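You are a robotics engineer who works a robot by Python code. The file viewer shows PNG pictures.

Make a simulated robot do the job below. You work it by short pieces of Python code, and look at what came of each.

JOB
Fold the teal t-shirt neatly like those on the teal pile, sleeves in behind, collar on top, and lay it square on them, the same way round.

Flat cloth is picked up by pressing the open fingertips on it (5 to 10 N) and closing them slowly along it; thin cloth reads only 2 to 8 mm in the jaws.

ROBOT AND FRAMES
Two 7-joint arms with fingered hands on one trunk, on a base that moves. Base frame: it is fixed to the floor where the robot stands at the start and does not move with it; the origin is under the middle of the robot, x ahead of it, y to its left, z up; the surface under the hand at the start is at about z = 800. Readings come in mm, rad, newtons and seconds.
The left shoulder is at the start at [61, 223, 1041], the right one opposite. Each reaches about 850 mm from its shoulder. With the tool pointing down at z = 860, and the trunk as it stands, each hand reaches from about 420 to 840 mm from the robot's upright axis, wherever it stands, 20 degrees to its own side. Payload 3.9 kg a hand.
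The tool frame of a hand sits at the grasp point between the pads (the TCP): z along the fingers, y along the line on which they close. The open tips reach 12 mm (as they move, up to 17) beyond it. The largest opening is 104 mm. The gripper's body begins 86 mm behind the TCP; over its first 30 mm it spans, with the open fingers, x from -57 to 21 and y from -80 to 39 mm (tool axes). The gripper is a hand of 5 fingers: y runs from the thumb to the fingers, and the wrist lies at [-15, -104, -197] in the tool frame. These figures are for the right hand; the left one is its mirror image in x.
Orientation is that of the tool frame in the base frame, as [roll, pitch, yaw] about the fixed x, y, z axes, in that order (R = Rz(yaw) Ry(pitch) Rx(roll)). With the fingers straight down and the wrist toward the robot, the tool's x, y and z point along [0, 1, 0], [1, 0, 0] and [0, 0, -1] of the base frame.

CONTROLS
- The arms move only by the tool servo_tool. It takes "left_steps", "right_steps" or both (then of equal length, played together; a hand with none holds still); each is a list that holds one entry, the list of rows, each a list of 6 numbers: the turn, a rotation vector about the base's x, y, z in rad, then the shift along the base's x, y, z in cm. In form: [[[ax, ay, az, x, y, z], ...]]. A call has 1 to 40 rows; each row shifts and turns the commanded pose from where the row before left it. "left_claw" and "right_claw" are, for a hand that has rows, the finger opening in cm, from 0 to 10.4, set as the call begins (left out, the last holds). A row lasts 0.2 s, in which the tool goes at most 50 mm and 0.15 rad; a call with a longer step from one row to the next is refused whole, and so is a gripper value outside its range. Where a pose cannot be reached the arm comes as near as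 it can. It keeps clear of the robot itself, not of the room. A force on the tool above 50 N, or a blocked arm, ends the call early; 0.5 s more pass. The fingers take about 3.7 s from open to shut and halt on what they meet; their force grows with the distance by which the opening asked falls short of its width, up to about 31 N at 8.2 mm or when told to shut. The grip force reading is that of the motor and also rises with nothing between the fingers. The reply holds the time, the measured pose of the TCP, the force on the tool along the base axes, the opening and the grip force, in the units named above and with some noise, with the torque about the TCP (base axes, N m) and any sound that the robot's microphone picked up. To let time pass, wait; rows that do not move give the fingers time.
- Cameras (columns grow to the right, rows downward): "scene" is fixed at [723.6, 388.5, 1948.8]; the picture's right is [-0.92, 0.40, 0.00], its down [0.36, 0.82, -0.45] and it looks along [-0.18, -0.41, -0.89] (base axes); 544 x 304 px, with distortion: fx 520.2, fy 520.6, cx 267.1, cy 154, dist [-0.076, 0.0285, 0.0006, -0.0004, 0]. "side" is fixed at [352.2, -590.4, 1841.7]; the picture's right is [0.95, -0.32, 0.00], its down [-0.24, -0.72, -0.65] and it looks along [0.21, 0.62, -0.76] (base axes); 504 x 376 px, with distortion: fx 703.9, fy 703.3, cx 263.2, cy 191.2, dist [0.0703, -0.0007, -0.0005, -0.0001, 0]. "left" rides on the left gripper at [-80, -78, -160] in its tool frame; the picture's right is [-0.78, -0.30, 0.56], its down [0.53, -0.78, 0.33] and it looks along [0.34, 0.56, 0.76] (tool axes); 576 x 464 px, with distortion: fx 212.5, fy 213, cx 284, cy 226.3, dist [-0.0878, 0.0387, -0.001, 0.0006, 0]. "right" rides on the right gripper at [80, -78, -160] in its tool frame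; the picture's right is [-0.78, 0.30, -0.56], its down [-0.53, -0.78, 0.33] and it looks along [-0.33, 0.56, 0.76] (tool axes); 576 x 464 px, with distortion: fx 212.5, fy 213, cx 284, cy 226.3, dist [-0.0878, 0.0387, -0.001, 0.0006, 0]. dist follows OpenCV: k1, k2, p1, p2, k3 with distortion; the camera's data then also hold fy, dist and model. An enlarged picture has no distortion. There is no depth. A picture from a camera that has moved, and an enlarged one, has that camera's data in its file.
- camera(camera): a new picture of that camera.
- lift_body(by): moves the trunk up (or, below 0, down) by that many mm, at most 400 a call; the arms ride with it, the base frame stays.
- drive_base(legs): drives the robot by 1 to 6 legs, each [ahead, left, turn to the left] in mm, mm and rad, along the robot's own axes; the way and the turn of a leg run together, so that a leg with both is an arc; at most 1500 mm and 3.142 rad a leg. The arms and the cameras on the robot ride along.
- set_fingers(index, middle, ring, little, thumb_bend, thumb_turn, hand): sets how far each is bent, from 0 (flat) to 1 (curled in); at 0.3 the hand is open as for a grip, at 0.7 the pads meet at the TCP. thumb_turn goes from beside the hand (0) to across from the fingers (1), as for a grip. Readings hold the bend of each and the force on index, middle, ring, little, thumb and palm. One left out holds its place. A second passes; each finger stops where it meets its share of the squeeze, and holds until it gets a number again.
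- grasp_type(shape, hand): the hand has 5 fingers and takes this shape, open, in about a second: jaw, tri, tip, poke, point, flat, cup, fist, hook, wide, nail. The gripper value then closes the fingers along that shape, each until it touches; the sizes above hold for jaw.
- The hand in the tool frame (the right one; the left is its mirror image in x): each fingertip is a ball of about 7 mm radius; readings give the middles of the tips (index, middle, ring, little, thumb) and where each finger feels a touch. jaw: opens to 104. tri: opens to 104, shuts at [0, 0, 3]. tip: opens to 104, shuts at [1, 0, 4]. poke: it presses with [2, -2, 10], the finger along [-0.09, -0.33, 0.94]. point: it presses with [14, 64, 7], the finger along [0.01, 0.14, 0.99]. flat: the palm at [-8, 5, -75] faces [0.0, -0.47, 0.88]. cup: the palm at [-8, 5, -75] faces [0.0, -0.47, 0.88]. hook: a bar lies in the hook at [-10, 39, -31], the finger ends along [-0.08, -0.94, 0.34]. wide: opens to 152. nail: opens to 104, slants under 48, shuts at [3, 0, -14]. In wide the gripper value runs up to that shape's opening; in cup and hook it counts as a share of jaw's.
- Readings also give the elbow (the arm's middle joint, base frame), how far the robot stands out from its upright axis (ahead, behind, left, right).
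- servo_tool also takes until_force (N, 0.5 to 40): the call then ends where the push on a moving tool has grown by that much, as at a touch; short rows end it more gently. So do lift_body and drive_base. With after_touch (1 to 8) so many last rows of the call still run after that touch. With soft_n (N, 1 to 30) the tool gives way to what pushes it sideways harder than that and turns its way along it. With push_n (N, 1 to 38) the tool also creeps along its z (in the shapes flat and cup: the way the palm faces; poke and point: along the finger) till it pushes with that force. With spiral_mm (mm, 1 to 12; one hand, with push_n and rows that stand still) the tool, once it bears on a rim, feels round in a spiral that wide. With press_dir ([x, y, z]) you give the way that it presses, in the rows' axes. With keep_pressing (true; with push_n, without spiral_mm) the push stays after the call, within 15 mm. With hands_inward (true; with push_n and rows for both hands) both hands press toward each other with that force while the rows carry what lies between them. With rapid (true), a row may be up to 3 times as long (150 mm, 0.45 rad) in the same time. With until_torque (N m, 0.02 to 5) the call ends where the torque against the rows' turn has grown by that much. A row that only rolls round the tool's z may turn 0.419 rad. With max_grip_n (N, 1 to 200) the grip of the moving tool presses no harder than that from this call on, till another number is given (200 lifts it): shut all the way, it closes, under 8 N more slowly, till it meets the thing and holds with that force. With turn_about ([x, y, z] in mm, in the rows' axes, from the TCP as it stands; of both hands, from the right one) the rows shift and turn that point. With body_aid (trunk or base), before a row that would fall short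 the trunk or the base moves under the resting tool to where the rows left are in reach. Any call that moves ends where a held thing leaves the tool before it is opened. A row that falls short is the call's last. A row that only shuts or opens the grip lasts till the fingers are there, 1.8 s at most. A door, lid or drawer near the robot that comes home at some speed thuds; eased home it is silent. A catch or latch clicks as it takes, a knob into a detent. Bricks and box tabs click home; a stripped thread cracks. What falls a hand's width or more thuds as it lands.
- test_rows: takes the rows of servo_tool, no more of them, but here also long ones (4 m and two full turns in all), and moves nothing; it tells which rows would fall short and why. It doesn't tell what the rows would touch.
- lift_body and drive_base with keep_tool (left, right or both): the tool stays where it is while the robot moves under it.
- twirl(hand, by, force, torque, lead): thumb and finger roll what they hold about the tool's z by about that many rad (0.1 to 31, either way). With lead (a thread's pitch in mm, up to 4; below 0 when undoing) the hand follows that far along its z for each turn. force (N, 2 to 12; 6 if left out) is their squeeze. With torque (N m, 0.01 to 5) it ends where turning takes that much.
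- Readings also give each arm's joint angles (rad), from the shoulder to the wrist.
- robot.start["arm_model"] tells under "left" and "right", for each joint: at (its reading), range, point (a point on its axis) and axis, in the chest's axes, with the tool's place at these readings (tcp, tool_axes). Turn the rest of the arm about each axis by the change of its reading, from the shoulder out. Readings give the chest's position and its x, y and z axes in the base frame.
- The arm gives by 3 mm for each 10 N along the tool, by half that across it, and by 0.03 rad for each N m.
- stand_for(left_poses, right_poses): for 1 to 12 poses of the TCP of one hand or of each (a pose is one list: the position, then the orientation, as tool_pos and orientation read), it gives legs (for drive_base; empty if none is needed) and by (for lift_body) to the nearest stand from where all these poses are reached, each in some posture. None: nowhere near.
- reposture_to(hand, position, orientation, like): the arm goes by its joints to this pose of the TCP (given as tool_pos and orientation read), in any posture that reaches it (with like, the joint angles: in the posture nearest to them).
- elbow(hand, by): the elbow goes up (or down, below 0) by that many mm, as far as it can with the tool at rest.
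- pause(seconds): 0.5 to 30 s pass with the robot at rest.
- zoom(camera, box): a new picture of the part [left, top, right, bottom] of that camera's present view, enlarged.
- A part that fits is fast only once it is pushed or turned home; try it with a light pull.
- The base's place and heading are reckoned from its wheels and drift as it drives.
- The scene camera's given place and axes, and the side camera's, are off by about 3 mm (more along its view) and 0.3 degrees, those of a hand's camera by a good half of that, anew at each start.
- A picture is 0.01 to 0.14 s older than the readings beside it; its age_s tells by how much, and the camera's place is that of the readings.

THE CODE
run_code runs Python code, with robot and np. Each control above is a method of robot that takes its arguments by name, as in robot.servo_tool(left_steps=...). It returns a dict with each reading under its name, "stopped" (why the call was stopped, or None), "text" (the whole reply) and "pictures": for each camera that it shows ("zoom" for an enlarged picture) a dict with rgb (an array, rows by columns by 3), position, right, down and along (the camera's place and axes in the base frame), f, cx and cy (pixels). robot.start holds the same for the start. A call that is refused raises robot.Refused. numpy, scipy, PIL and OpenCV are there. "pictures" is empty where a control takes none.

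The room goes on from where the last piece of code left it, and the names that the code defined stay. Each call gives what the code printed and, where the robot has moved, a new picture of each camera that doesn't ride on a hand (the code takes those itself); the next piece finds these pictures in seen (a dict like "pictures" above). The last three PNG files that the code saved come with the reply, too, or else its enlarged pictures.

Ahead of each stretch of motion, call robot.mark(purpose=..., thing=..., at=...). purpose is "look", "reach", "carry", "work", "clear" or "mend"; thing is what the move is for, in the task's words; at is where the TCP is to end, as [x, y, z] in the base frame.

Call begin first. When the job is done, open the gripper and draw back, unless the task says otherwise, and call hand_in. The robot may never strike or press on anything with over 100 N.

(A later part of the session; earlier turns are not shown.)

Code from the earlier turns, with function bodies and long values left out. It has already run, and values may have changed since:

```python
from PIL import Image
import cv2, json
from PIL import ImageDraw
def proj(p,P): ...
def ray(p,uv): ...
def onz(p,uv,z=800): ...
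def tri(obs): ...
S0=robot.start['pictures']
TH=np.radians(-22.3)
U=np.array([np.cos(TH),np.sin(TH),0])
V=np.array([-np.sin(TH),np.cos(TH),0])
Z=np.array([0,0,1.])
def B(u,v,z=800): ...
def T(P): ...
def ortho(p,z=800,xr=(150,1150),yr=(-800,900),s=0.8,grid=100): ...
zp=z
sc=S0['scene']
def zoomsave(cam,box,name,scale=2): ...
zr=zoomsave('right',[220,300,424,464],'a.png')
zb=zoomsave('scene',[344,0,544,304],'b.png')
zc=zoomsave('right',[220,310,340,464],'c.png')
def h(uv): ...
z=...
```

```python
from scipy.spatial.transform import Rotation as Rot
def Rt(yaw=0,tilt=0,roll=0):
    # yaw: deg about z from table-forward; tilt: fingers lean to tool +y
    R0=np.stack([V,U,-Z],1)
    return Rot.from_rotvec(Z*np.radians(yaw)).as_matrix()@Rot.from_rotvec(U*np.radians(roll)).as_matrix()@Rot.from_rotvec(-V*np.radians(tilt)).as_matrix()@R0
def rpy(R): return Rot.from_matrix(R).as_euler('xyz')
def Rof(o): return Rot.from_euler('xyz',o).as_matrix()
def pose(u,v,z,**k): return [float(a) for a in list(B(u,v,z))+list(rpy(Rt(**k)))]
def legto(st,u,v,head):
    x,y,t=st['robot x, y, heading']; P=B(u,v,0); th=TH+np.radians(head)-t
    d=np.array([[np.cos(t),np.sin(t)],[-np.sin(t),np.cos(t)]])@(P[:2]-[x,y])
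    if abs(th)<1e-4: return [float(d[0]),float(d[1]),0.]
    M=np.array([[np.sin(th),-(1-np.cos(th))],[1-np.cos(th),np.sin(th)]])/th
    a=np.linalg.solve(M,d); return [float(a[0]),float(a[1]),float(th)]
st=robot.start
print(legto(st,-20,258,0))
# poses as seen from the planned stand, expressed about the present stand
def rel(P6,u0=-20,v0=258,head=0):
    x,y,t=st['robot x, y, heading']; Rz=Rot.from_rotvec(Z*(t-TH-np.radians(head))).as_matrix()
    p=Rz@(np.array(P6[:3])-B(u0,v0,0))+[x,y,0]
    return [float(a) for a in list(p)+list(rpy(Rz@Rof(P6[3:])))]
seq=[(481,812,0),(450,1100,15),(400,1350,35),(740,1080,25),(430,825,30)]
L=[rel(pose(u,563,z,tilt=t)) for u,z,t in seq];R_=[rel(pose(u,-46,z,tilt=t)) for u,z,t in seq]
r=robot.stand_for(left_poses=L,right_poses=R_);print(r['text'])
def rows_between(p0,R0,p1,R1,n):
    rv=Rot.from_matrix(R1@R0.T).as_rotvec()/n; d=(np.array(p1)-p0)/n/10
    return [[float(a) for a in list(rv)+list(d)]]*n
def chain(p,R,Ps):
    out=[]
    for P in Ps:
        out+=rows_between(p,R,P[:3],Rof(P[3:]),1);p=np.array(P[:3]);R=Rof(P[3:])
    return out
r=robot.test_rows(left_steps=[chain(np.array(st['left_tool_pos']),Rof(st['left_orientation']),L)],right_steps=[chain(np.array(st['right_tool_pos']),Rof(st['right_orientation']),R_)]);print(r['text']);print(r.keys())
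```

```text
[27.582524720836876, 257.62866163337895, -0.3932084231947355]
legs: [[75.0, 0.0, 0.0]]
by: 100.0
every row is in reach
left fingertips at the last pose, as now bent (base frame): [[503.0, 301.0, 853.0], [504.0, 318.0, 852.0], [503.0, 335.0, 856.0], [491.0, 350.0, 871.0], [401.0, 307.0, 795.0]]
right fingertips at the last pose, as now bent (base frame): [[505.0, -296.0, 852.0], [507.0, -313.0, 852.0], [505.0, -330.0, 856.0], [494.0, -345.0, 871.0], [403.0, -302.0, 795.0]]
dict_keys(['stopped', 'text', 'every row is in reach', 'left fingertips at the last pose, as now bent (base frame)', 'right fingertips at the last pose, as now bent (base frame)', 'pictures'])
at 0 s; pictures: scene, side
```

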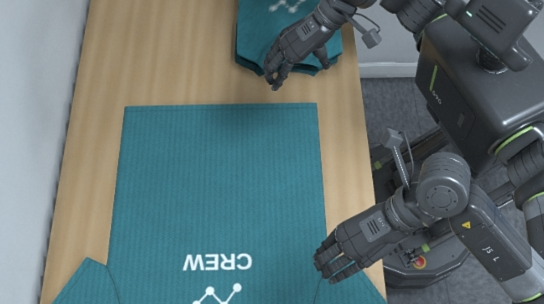

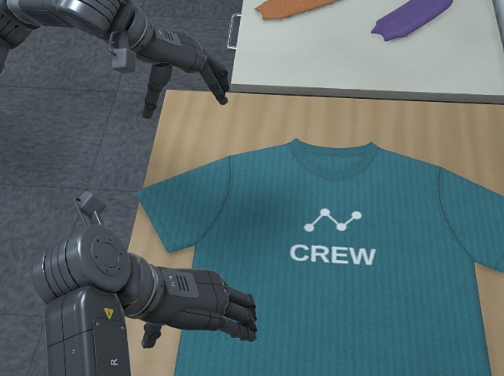

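```python
def show(r):
    global st
    st=r
    print('t',r['clock'],'stopped',r['stopped'],'base',r['robot x, y, heading'], 'T',T([*r['robot x, y, heading'][:2],0])[:2].round(), round(np.degrees(r['robot x, y, heading'][2]-TH),1))
    for s in ('left','right'):
        R=Rof(r[s+'_orientation'])
        print(s,T(r[s+'_tool_pos']).round(1),'y',T(R[:,1]).round(2),'z',T(R[:,2]).round(2),'F',T(r[s+'_ft_force']).round(1),'gap',r[s+'_finger_gap'],'grip',r[s+'_grasp_force'],'ff',r[s+'_finger forces'],'elbow',T(r[s+'_elbow']).round())
robot.mark(purpose='reach',thing='teal t-shirt',at=[float(a) for a in B(481,563,812)])
r=robot.drive_base(legs=[legto(st,0,258,0)]);show(r)
def hands(names=('left','right')):
    out={}
    for c in names: out[c]=robot.camera(camera=c)['pictures'][c]
    return out
H=hands()
ortho(H['left'],yr=(-400,1000),s=0.9).save('a.png');ortho(H['right'],yr=(-800,600),s=0.9).save('b.png')
```

```text
t 2.4 stopped None base [93.7, 236.7, -0.396] T [ -3. 255.] -0.4
left [ 492.5  470.3 1098.1] y [ 1.   -0.01 -0.  ] z [-0. -0. -1.] F [ 0.1 -0.2  0. ] gap 103.7 grip 0.1 ff [0.1, 0.0, 0.1, 0.0, 0.0, 0.0] elbow [ 254.  718. 1155.]
right [ 409.7  105.7 1068.9] y [ 1.   -0.01 -0.01] z [-0.01  0.01 -1.  ] F [-0.1  0.1 -0.1] gap 103.7 grip 0.1 ff [0.1, 0.1, 0.1, 0.1, 0.0, 0.0] elbow [ 251. -195. 1180.]
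at 2 s; pictures: scene, side, a.png, b.png
```

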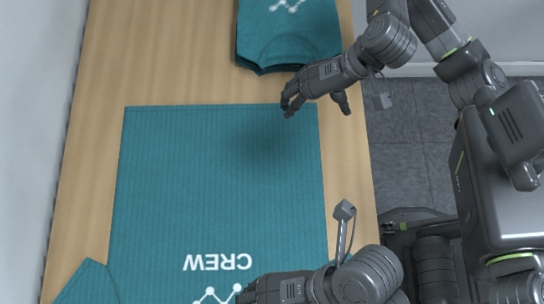

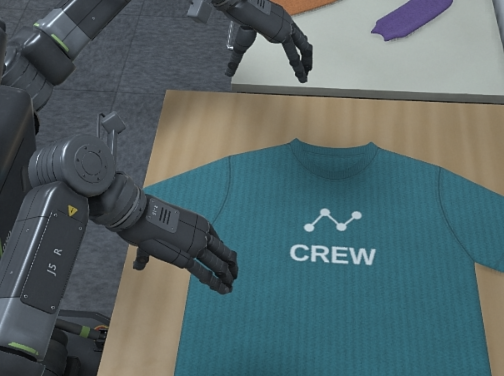

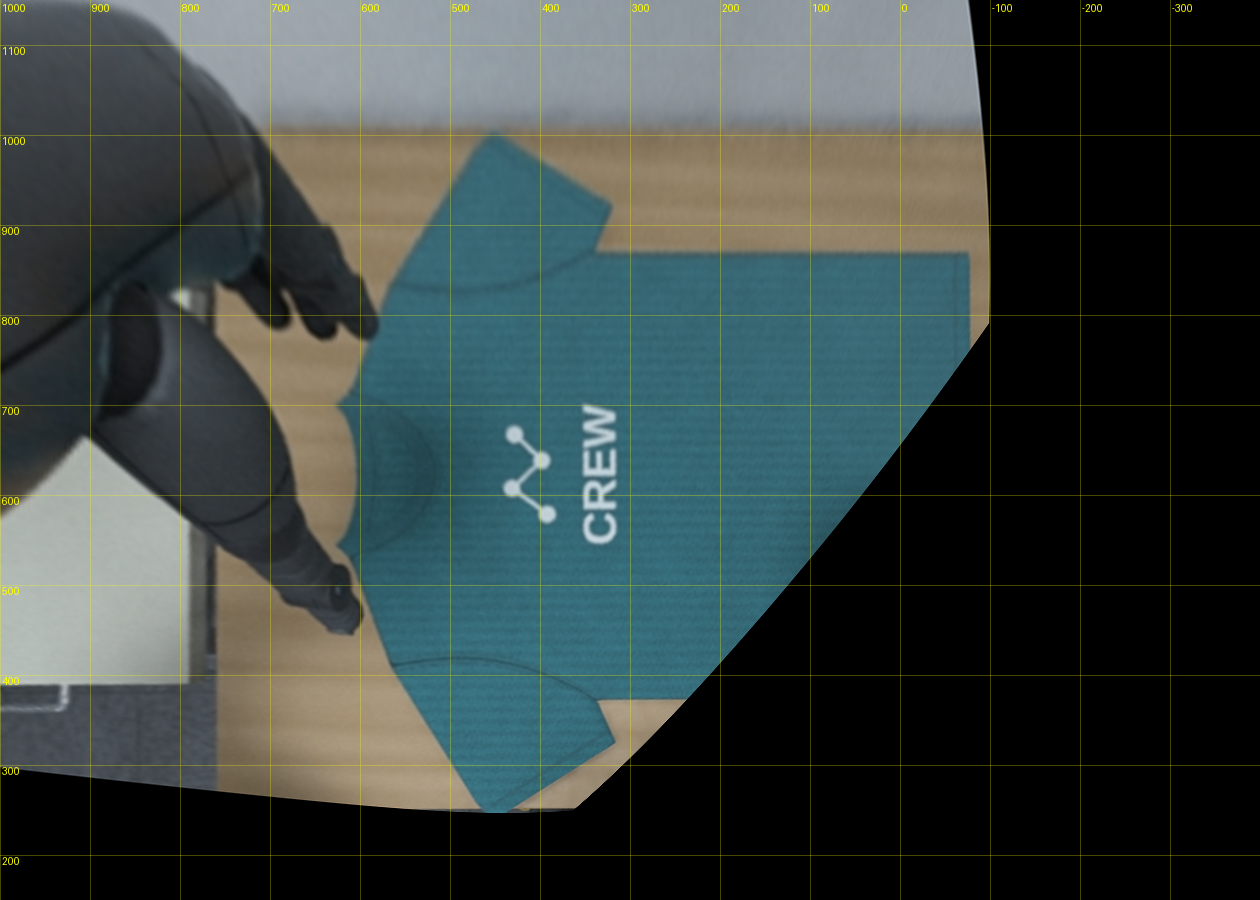

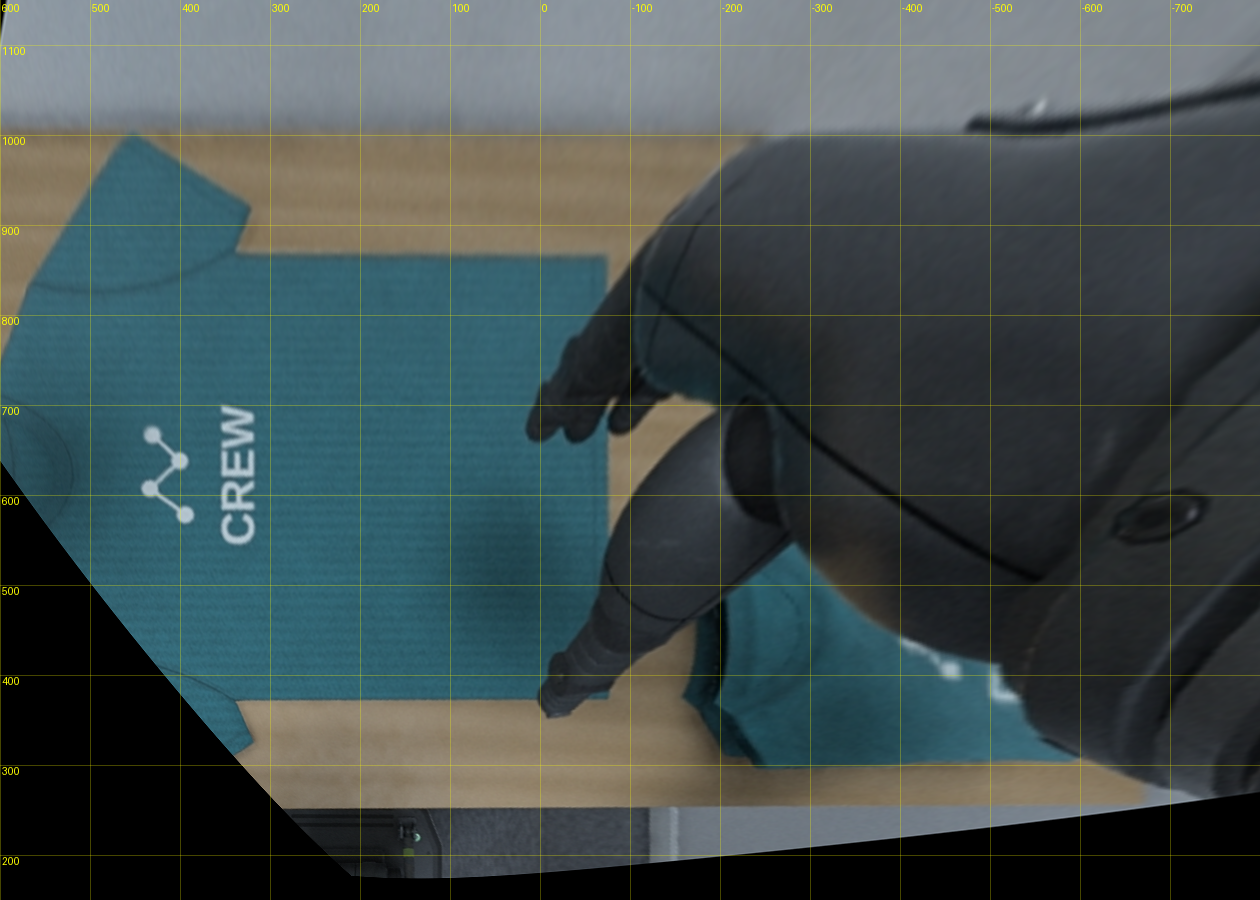

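```python
from scipy.spatial.transform import Slerp
from scipy.interpolate import PchipInterpolator
pile_ref=robot.zoom(camera='scene',box=[205,0,375,96])['pictures']['zoom']
def cur(s): return np.array(st[s+'_tool_pos']),Rof(st[s+'_orientation'])
def plan(way,speed=35,n=None,ease=True,wmax=0.12):
    # way: {side:[(p,R),...]} (same count); smooth path from the present pose
    pts={s:[cur(s)]+list(w) for s,w in way.items()}
    m=len(next(iter(pts.values())))
    seg=[max(max(np.linalg.norm(q[i+1][0]-q[i][0])/speed,Rot.from_matrix(q[i+1][1]@q[i][1].T).magnitude()/wmax,1e-3) for q in pts.values()) for i in range(m-1)]
    tt=np.r_[0,np.cumsum(seg)]
    if n is None: n=int(np.ceil(tt[-1]))+(2 if ease else 0)
    w=np.ones(n)
    if ease and n>=5: w[0]=w[-1]=0.33;w[1]=w[-2]=0.7
    ts=np.r_[0,np.cumsum(w)]/w.sum()*tt[-1]; ts=np.clip(ts,0,tt[-1])
    out={}
    for s,q in pts.items():
        P=PchipInterpolator(tt,np.array([a[0] for a in q]))(ts)
        Rs=Slerp(tt,Rot.from_matrix([a[1] for a in q]))(ts)
        out[s+'_steps']=[[[float(x) for x in list((Rs[i+1]*Rs[i].inv()).as_rotvec())+list((P[i+1]-P[i])/10)] for i in range(n)]]
    return out
def W(u,v,z,**k): return (B(u,v,z),Rt(**k))
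robot.mark(purpose='reach',thing='teal t-shirt, near fold line at shoulder and hem',at=[float(a) for a in B(482,563,812)])
k=plan({'left':[W(482,560,880),W(482,563,832)],'right':[W(478,-38,880),W(482,-47,832)]},speed=30)
print(len(k['left_steps'][0]))
r=robot.servo_tool(**k,left_claw=4.5,right_claw=4.5);show(r)
print(r['left_fingertips'],r['right_fingertips'])
H=hands()
def sv(p,name,s=2): Image.fromarray(p['rgb']).resize((p['rgb'].shape[1]*s,p['rgb'].shape[0]*s),Image.LANCZOS).save(name)
sv(H['left'],'a.png');sv(H['right'],'b.png');sv(pile_ref,'c.png')
```

```text
12
t 6.0 stopped None base [93.8, 236.8, -0.397] T [ -3. 255.] -0.4
left [480.6 562.1 833.2] y [ 1.   -0.01 -0.  ] z [-0. -0. -1.] F [ 0.  -0.1  0.2] gap 44.2 grip 0.0 ff [0.1, 0.0, 0.0, 0.0, 0.0, 0.0] elbow [ 161.  791. 1039.]
right [481.2 -48.  832.6] y [1. 0. 0.] z [ 0. -0. -1.] F [-0.4  0.3  0.1] gap 44.5 grip 0.1 ff [0.1, 0.0, 0.1, 0.1, 0.0, 0.0] elbow [ 164. -279. 1049.]
[[-5.4, 28.9, 4.1], [11.0, 30.0, 4.2], [27.0, 30.1, 0.7], [42.2, 31.7, -12.0], [-0.4, -29.6, 2.8]] [[5.9, 29.5, 4.2], [-10.5, 29.3, 3.8], [-27.4, 30.2, -0.1], [-42.3, 32.0, -11.4], [0.4, -30.1, 3.0]]
at 6 s; pictures: scene, side, a.png, b.png, c.png
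```

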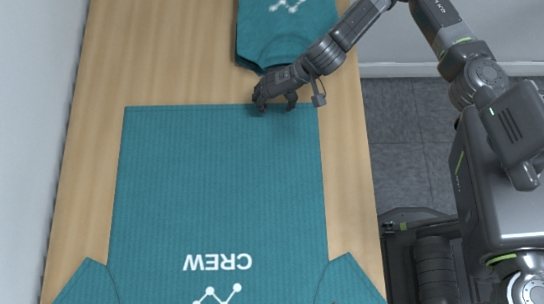

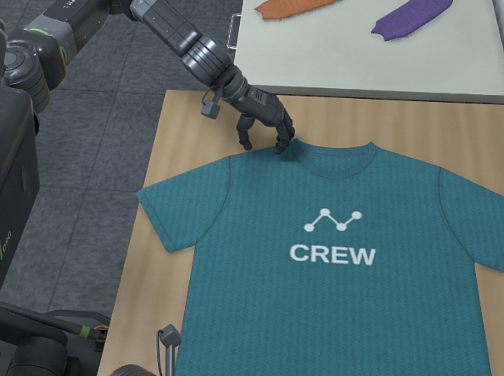

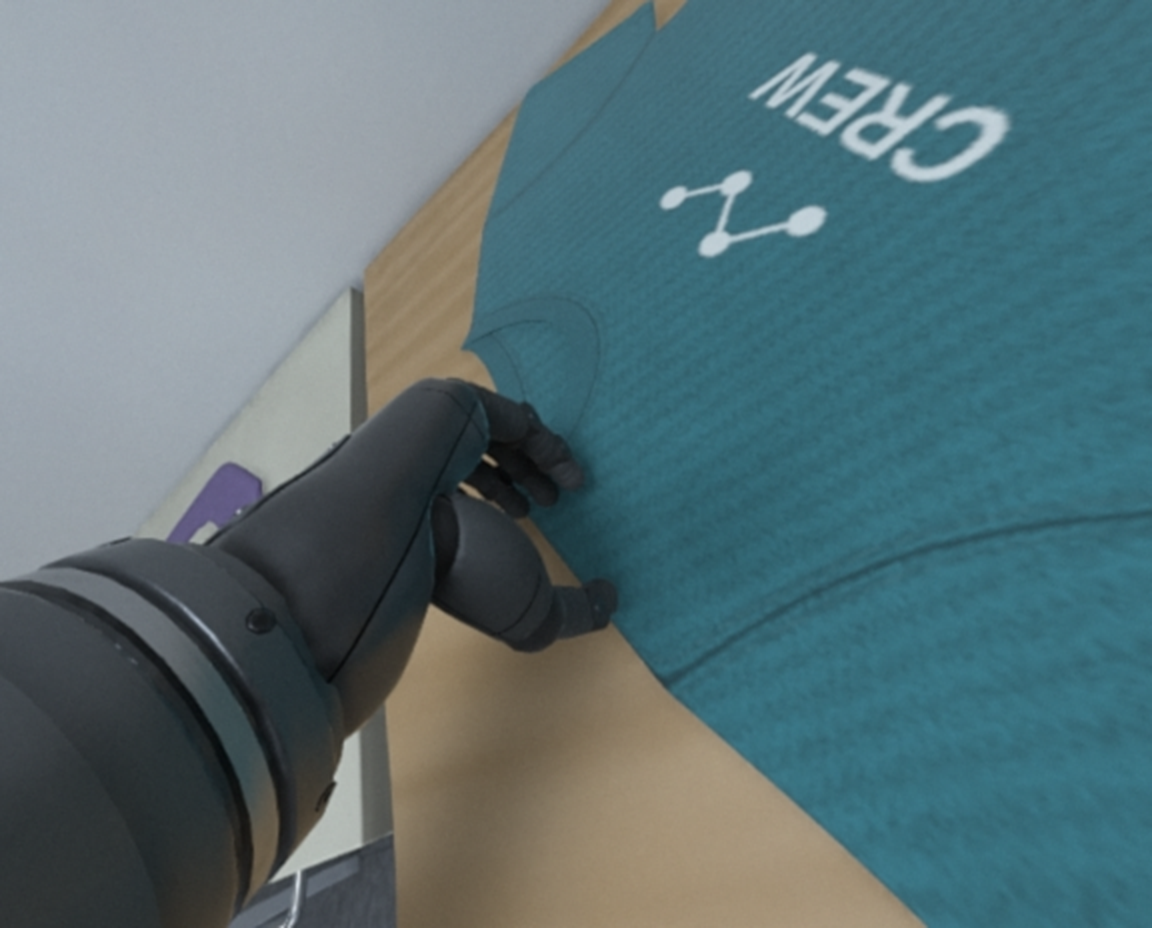

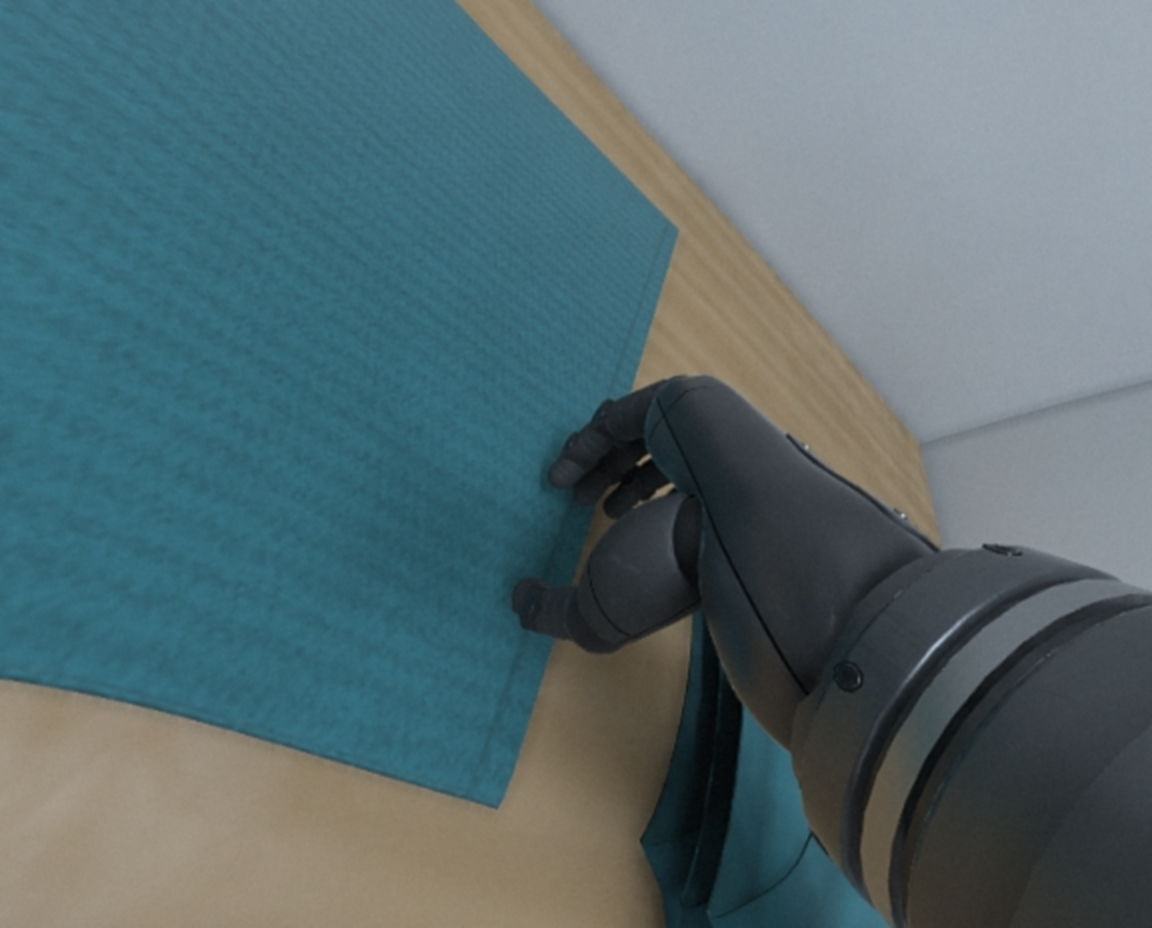

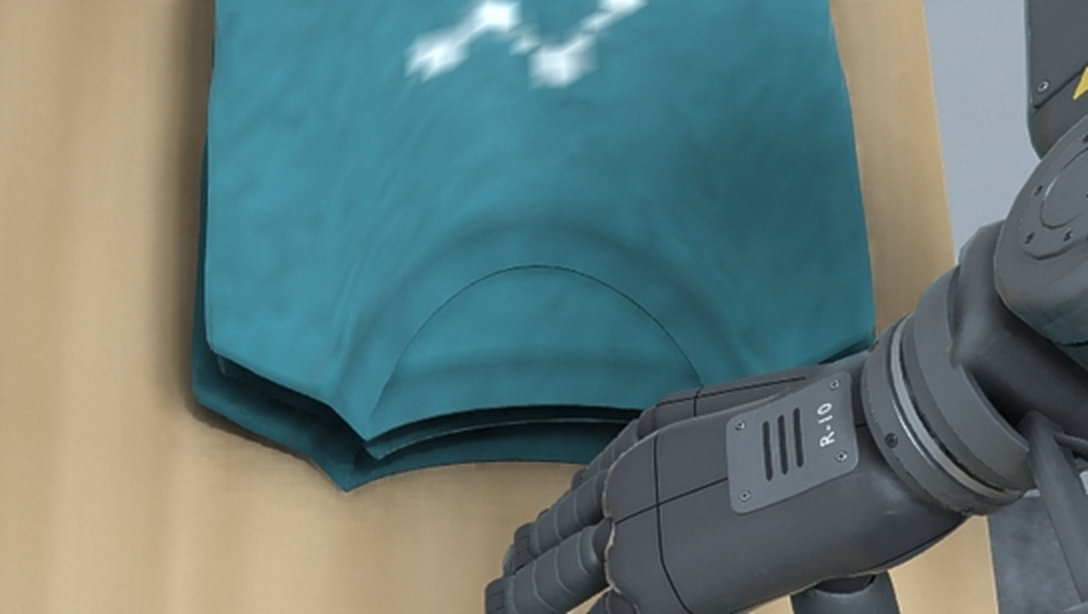

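```python
k=plan({'left':[W(482,563,821,tilt=1.2)],'right':[W(482,-47,821,tilt=1.2)]},n=2,ease=False)
for s in k: k[s][0]+= [[0.]*6]*7
r=robot.servo_tool(**k,push_n=7);show(r);print(r['text'])
```

```text
t 8.4 stopped None base [93.8, 236.8, -0.397] T [ -3. 255.] -0.4
left [482.4 563.4 813.7] y [1.   0.01 0.02] z [ 0.02  0.01 -1.  ] F [0.  0.7 6.2] gap 45.2 grip 0.0 ff [0.1, 0.0, 0.1, 0.0, 0.0, 0.1] elbow [ 161.  791. 1034.]
right [482.  -46.8 812.8] y [1.   0.   0.02] z [ 0.02 -0.   -1.  ] F [-0.1  0.6  7.7] gap 46.2 grip 0.0 ff [0.0, 0.0, 0.0, 0.0, 0.0, 0.0] elbow [ 164. -279. 1043.]
clock: 8.4
left_tool_pos: [660.1, 338.2, 813.7]
left_orientation: [3.117, -0.007, 1.187]
left_ft_force: [0.3, 0.6, 6.2]
left_mean force: [0.12, 0.29, 6.03]
left_moment: [0.07, 0.12, -0.02]
left_finger_gap: 45.2
left_grasp_force: 0.0
left_shape: jaw
left_bend: [0.53, 0.53, 0.53, 0.53, 0.52, 1.0]
left_finger forces: [0.1, 0.0, 0.1, 0.0, 0.0, 0.1]
left_fingertips: [[-5.4, 28.9, 4.1], [11.0, 30.0, 4.2], [27.0, 30.1, 0.7], [42.2, 31.7, -12.0], [-0.4, -29.6, 2.8]]
left_joint angles: [1.691, 1.333, -1.614, 2.182, 0.935, -1.094, 1.023]
left_elbow: [449.0, 671.0, 1034.0]
right_tool_pos: [428.2, -226.2, 812.8]
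right_orientation: [3.121, 0.002, 1.183]
right_ft_force: [0.1, 0.6, 7.7]
right_mean force: [-0.18, 0.04, 6.11]
right_moment: [0.04, 0.26, -0.03]
right_finger_gap: 46.2
right_grasp_force: 0.0
right_shape: jaw
right_bend: [0.53, 0.52, 0.53, 0.53, 0.52, 1.0]
right_finger forces: [0.0, 0.0, 0.0, 0.0, 0.0, 0.0]
right_fingertips: [[5.9, 29.5, 4.2], [-11.1, 29.6, 3.7], [-27.4, 30.2, -0.1], [-42.3, 32.0, -11.4], [0.5, -31.5, 2.8]]
right_joint angles: [1.806, 1.3, -1.747, 2.175, 0.941, -1.066, 1.049]
right_elbow: [46.0, -320.0, 1043.0]
left joints allow a turn about the tool's z of: [3.665, -2.094]
right joints allow a turn about the tool's z of: [2.094, -3.665]
trunk travel left (down, up): [-167.0, 225.0]
robot x, y, heading: [93.8, 236.8, -0.397]
stands out: [550.0, 430.0, 600.0, 600.0]
chest position: [117.2, 228.3, 1047.0]
chest axes: [[0.9077, -0.3789, -0.1803], [0.3851, 0.9229, -0.0003], [0.1665, -0.0692, 0.9836]]
at 8 s; pictures: scene, side
```

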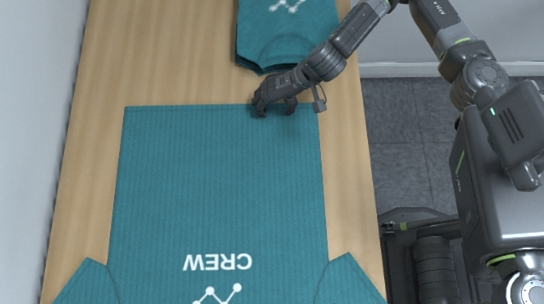

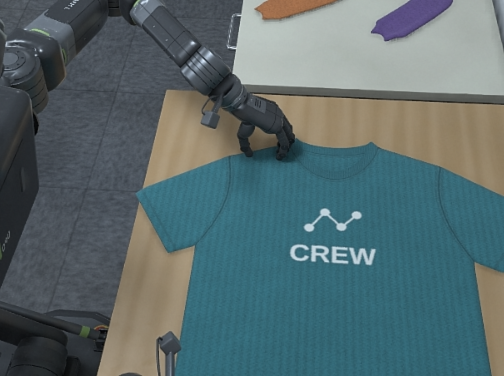

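```python
still=lambda n:[[[0.]*6]*n]
r=robot.servo_tool(left_steps=still(11),right_steps=still(11),left_claw=0,right_claw=0,push_n=7);show(r)
print(r['left_fingertips'],r['right_fingertips'])
H=hands();sv(H['left'],'a.png');sv(H['right'],'b.png')
```

```text
t 12.9 stopped None base [93.8, 236.8, -0.397] T [ -3. 255.] -0.4
left [481.3 562.5 813.9] y [1.   0.01 0.03] z [ 0.03  0.01 -1.  ] F [-0.7  0.5  7.1] gap 0.0 grip 30.8 ff [0.0, 0.0, 0.0, 0.1, 0.0, 0.0] elbow [ 161.  791. 1033.]
right [481.3 -46.9 813.4] y [1.   0.   0.03] z [ 0.03 -0.   -1.  ] F [-1.  -0.8  7. ] gap 0.0 grip 31.0 ff [0.0, 0.0, 0.0, 0.1, 0.0, 0.0] elbow [ 164. -279. 1042.]
[[-5.8, 3.9, 5.4], [12.3, -0.6, 3.7], [26.2, -0.2, 1.0], [42.0, 2.3, -12.3], [0.2, -8.0, 3.6]] [[5.5, 3.6, 5.3], [-10.9, 1.7, 4.6], [-26.7, -1.5, 1.0], [-43.0, 1.5, -11.2], [1.0, -8.5, 3.9]]
at 13 s; pictures: scene, side, a.png, b.png
```

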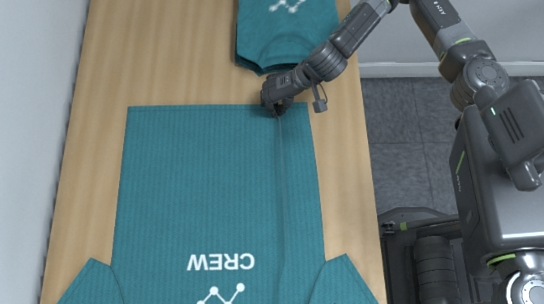

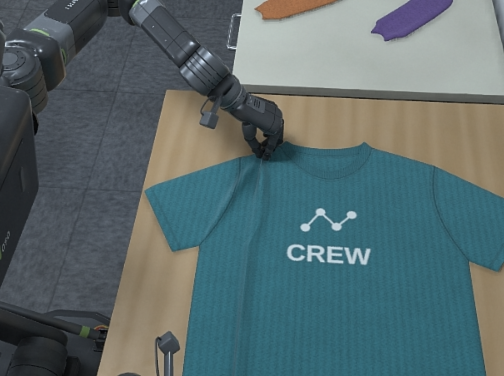

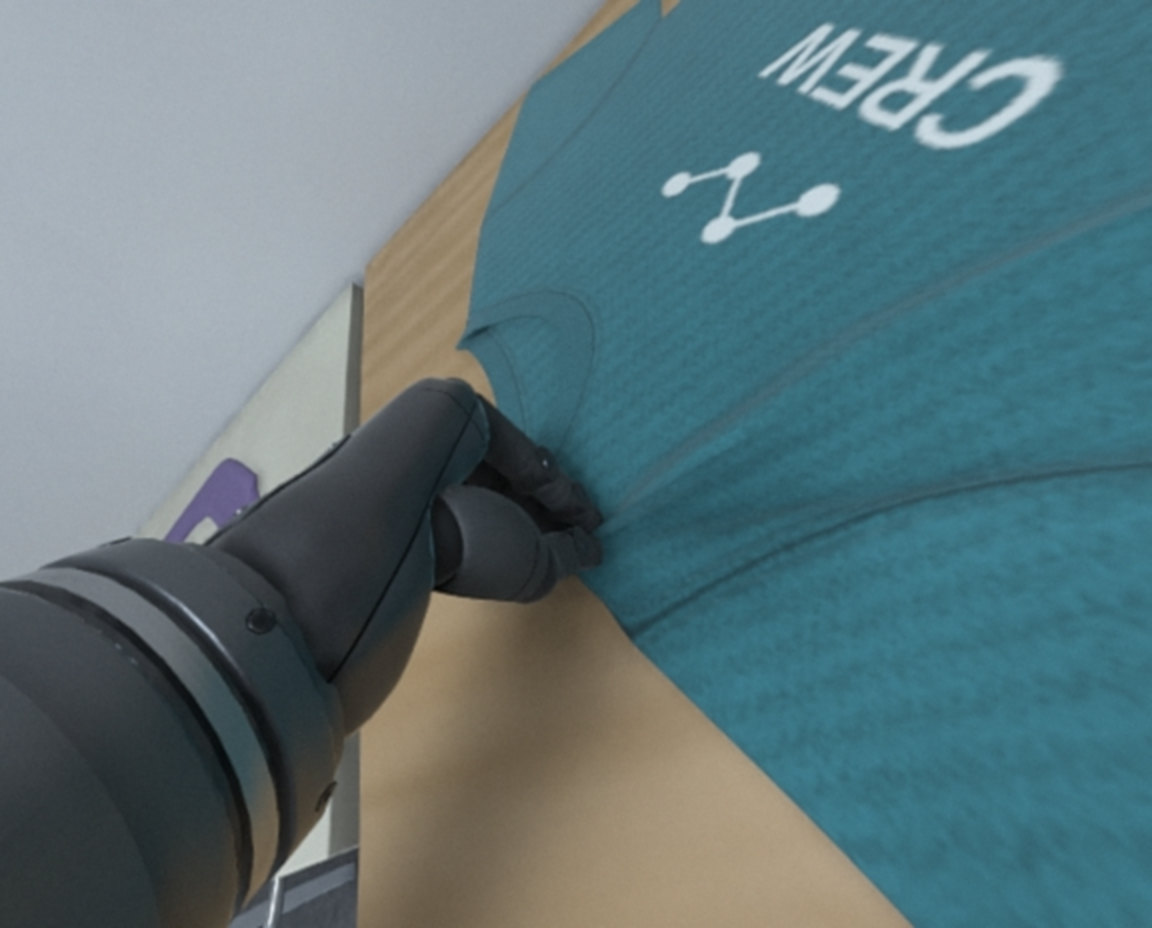

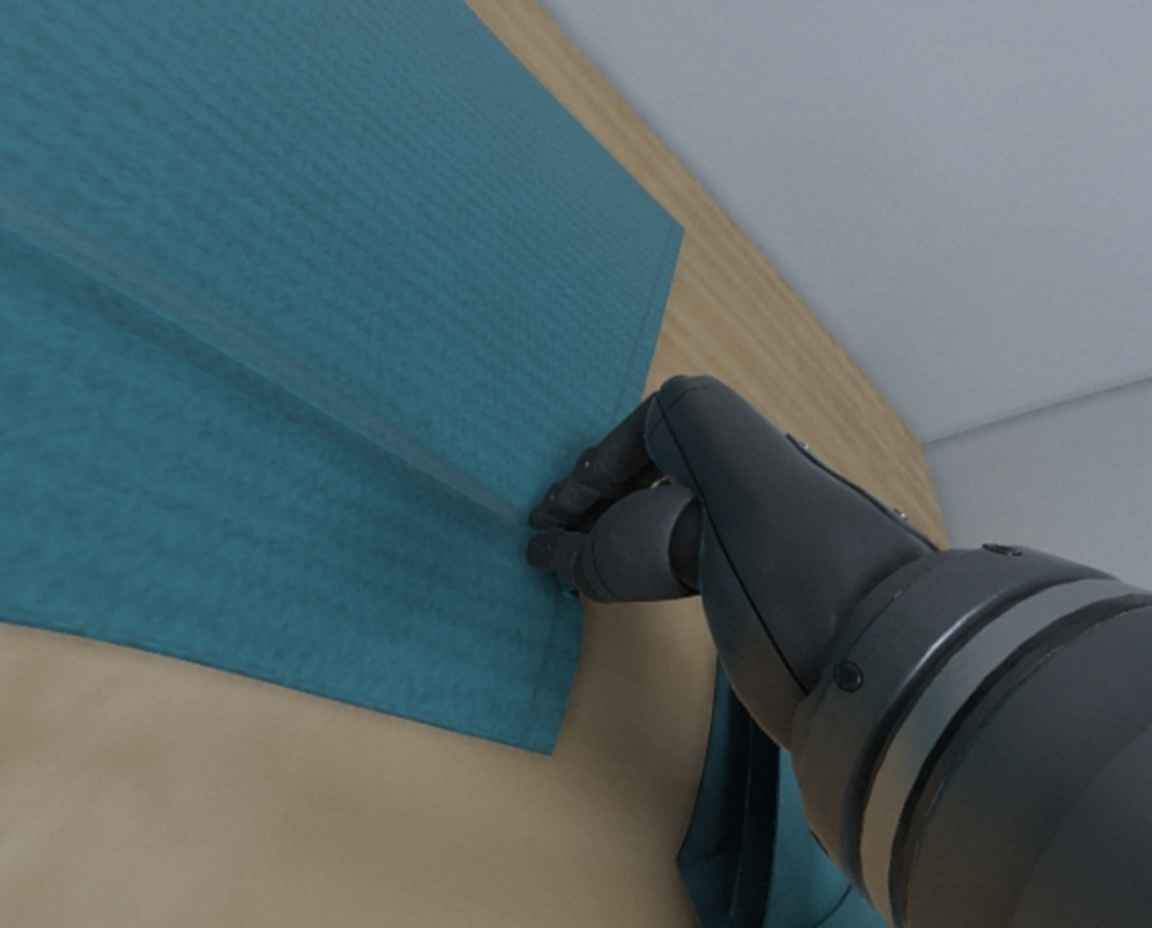

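```python
print('hem near',T(onz(H['right'],h((553,753)),802)).round(),'hem far',T(onz(H['right'],h((685,230)),802)).round())
ortho(seen['side'],z=802,xr=(200,1020),yr=(0,800),s=1.2,grid=50).save('c.png')
robot.mark(purpose='work',thing='teal t-shirt: lift by the fold line so that the near side drops behind',at=[float(a) for a in B(440,565,1360)])
k=plan({'left':[W(484,563,840,tilt=2),W(500,565,920,tilt=6)],'right':[W(484,-47,840,tilt=2),W(500,-49,920,tilt=6)]},speed=18)
r=robot.servo_tool(**k);show(r)
H=hands();sv(H['left'],'a.png');sv(H['right'],'b.png')
```

```text
hem near [400. -81. 802.] hem far [853. -79. 802.]
t 15.4 stopped None base [93.8, 236.8, -0.397] T [ -3. 255.] -0.4
left [500.9 565.8 916.8] y [1.  0.  0.1] z [ 0.1 -0.  -1. ] F [ 0.1 -0.9 -0.5] gap 0.0 grip 31.2 ff [0.0, 0.1, 0.0, 0.0, 0.1, 0.0] elbow [ 162.  791. 1053.]
right [500.8 -49.1 915.7] y [ 1.  -0.   0.1] z [ 0.1  0.  -1. ] F [-0.   1.2 -0.3] gap 0.0 grip 30.6 ff [0.0, 0.0, 0.0, 0.0, 0.0, 0.0] elbow [ 164. -278. 1067.]
at 16 s; pictures: scene, side, c.png, a.png, b.png
```

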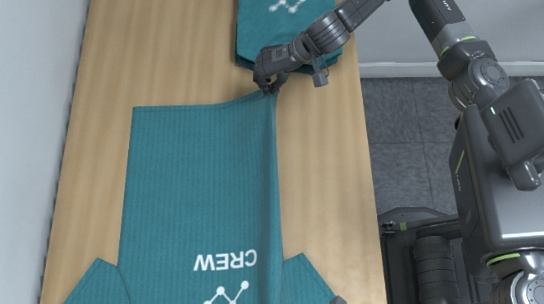

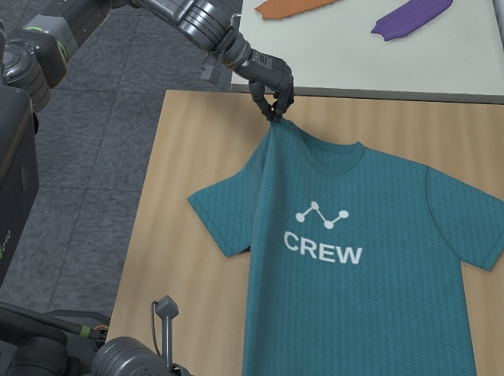

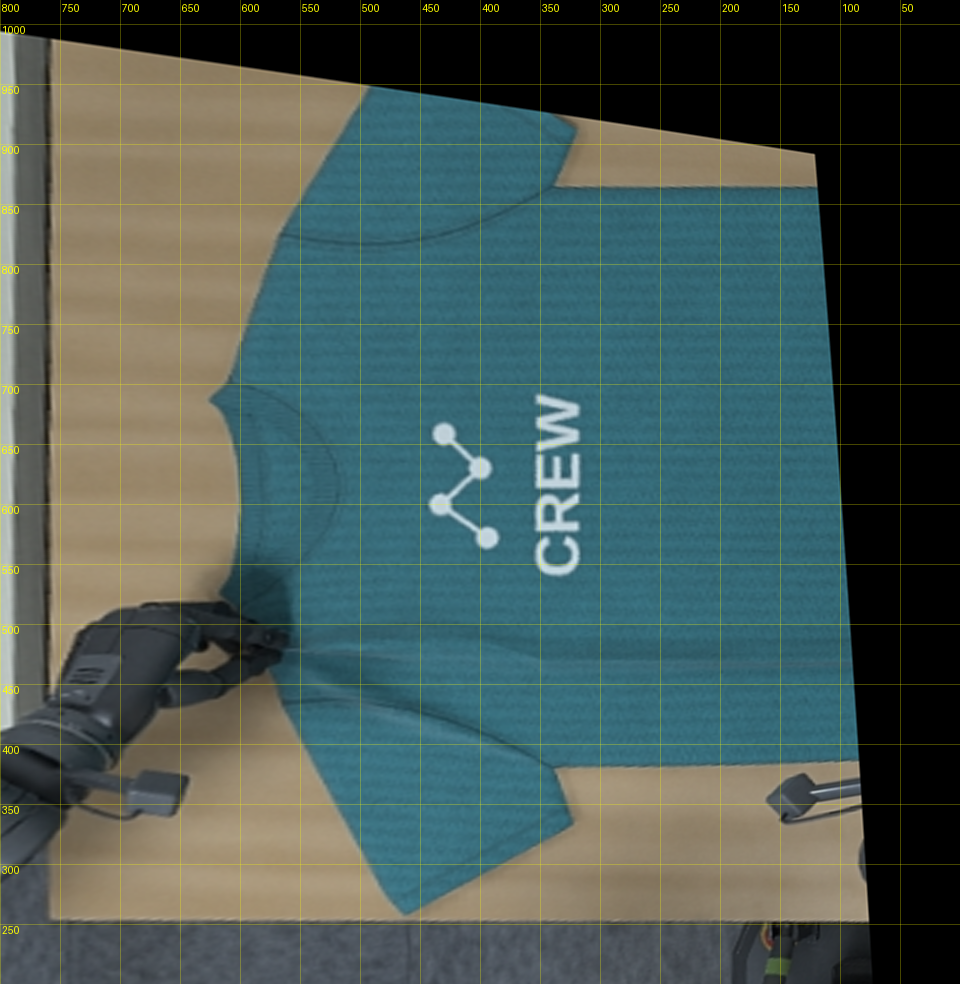

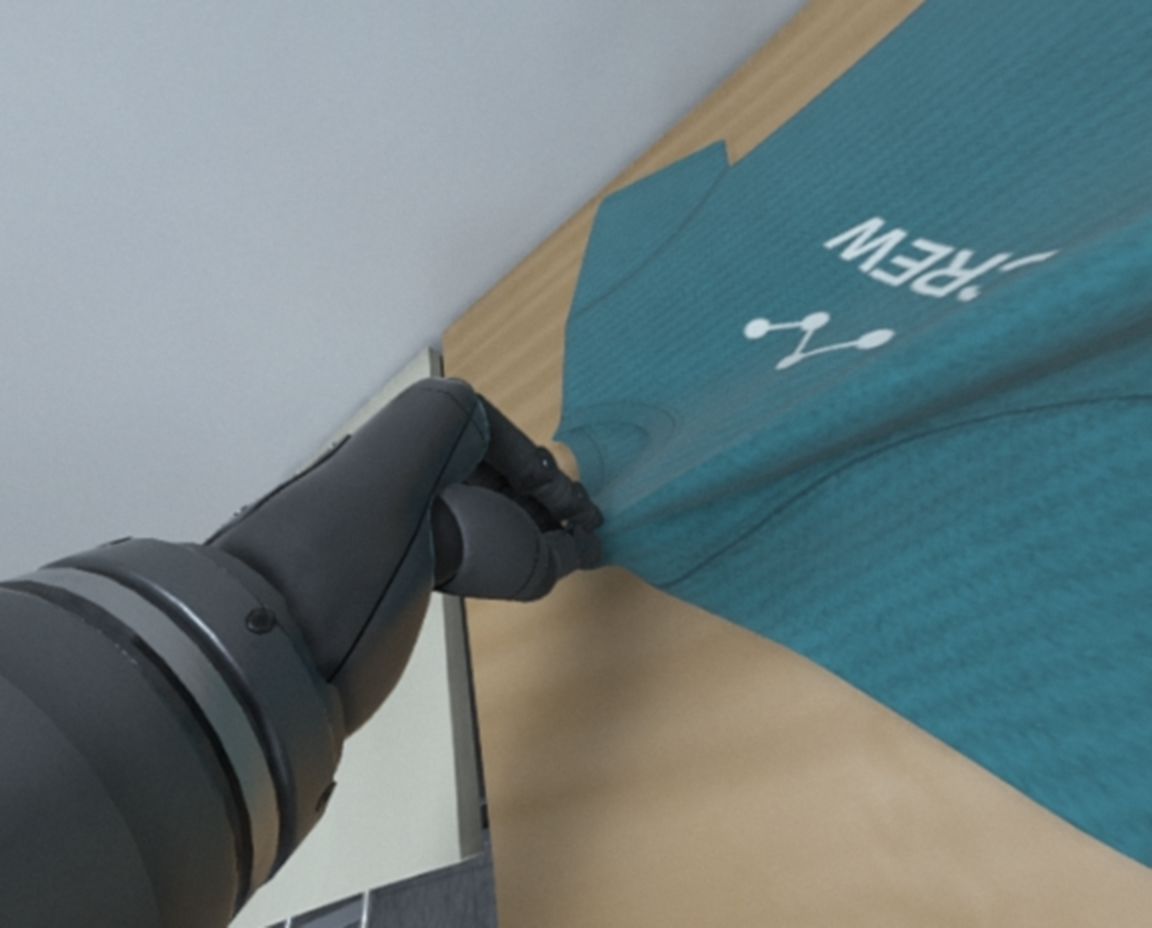

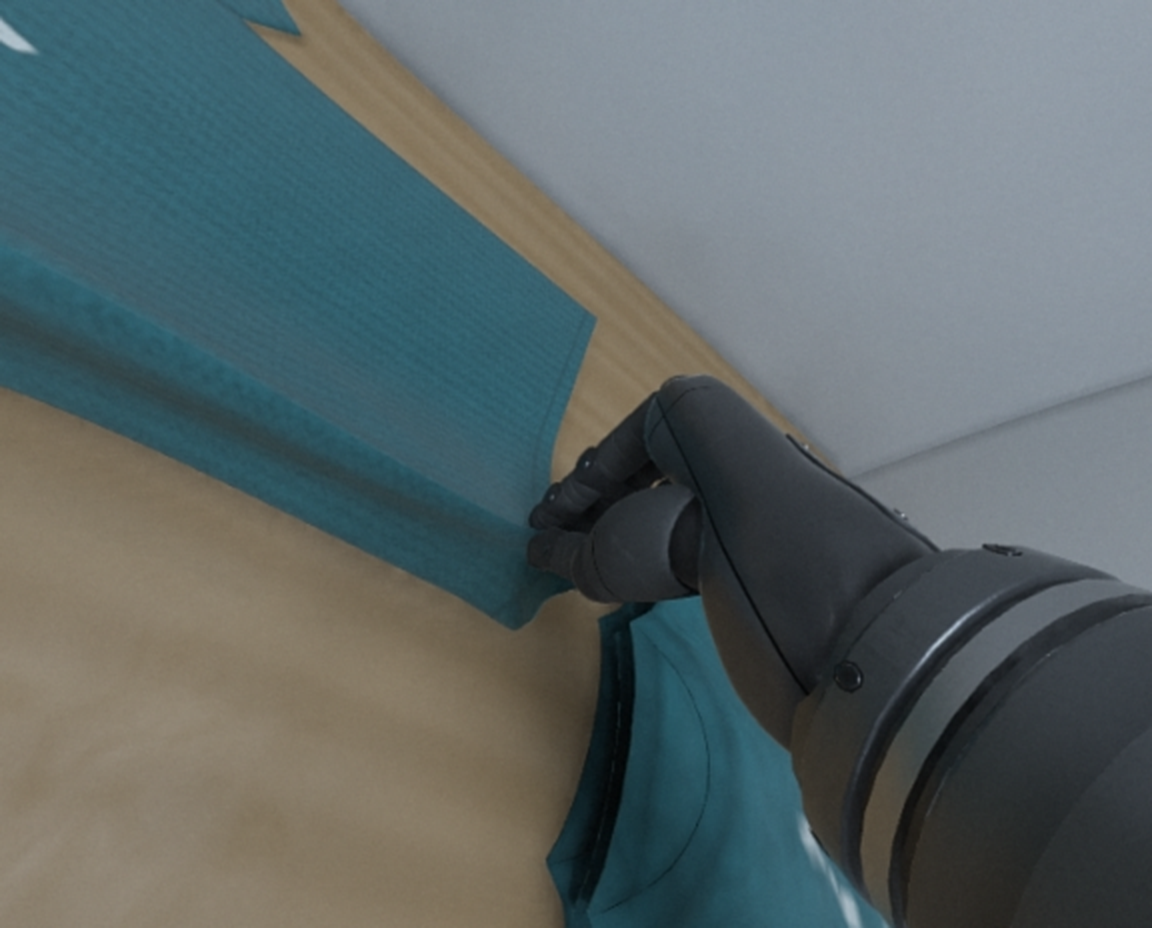

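```python
k=plan({'left':[W(505,566,1110,tilt=14)],'right':[W(505,-50,1110,tilt=14)]},speed=25)
r=robot.servo_tool(**k);show(r)
H=hands();sv(H['left'],'a.png');sv(H['right'],'b.png')
sv(robot.camera(camera='side')['pictures']['side'],'c.png')
```

```text
t 18.5 stopped None base [93.8, 236.8, -0.397] T [ -3. 255.] -0.4
left [ 505.6  565.3 1109.5] y [ 0.97 -0.    0.24] z [ 0.24  0.   -0.97] F [ 0.2 -0.9 -0.3] gap 0.0 grip 30.7 ff [0.1, 0.0, 0.1, 0.1, 0.0, 0.0] elbow [ 193.  772. 1106.]
right [ 505.2  -49.7 1110.6] y [0.97 0.   0.24] z [ 0.24  0.   -0.97] F [ 0.1  1.  -0.6] gap 0.0 grip 31.1 ff [0.0, 0.0, 0.0, 0.0, 0.0, 0.0] elbow [ 184. -261. 1121.]
at 19 s; pictures: scene, side, a.png, b.png, c.png
```

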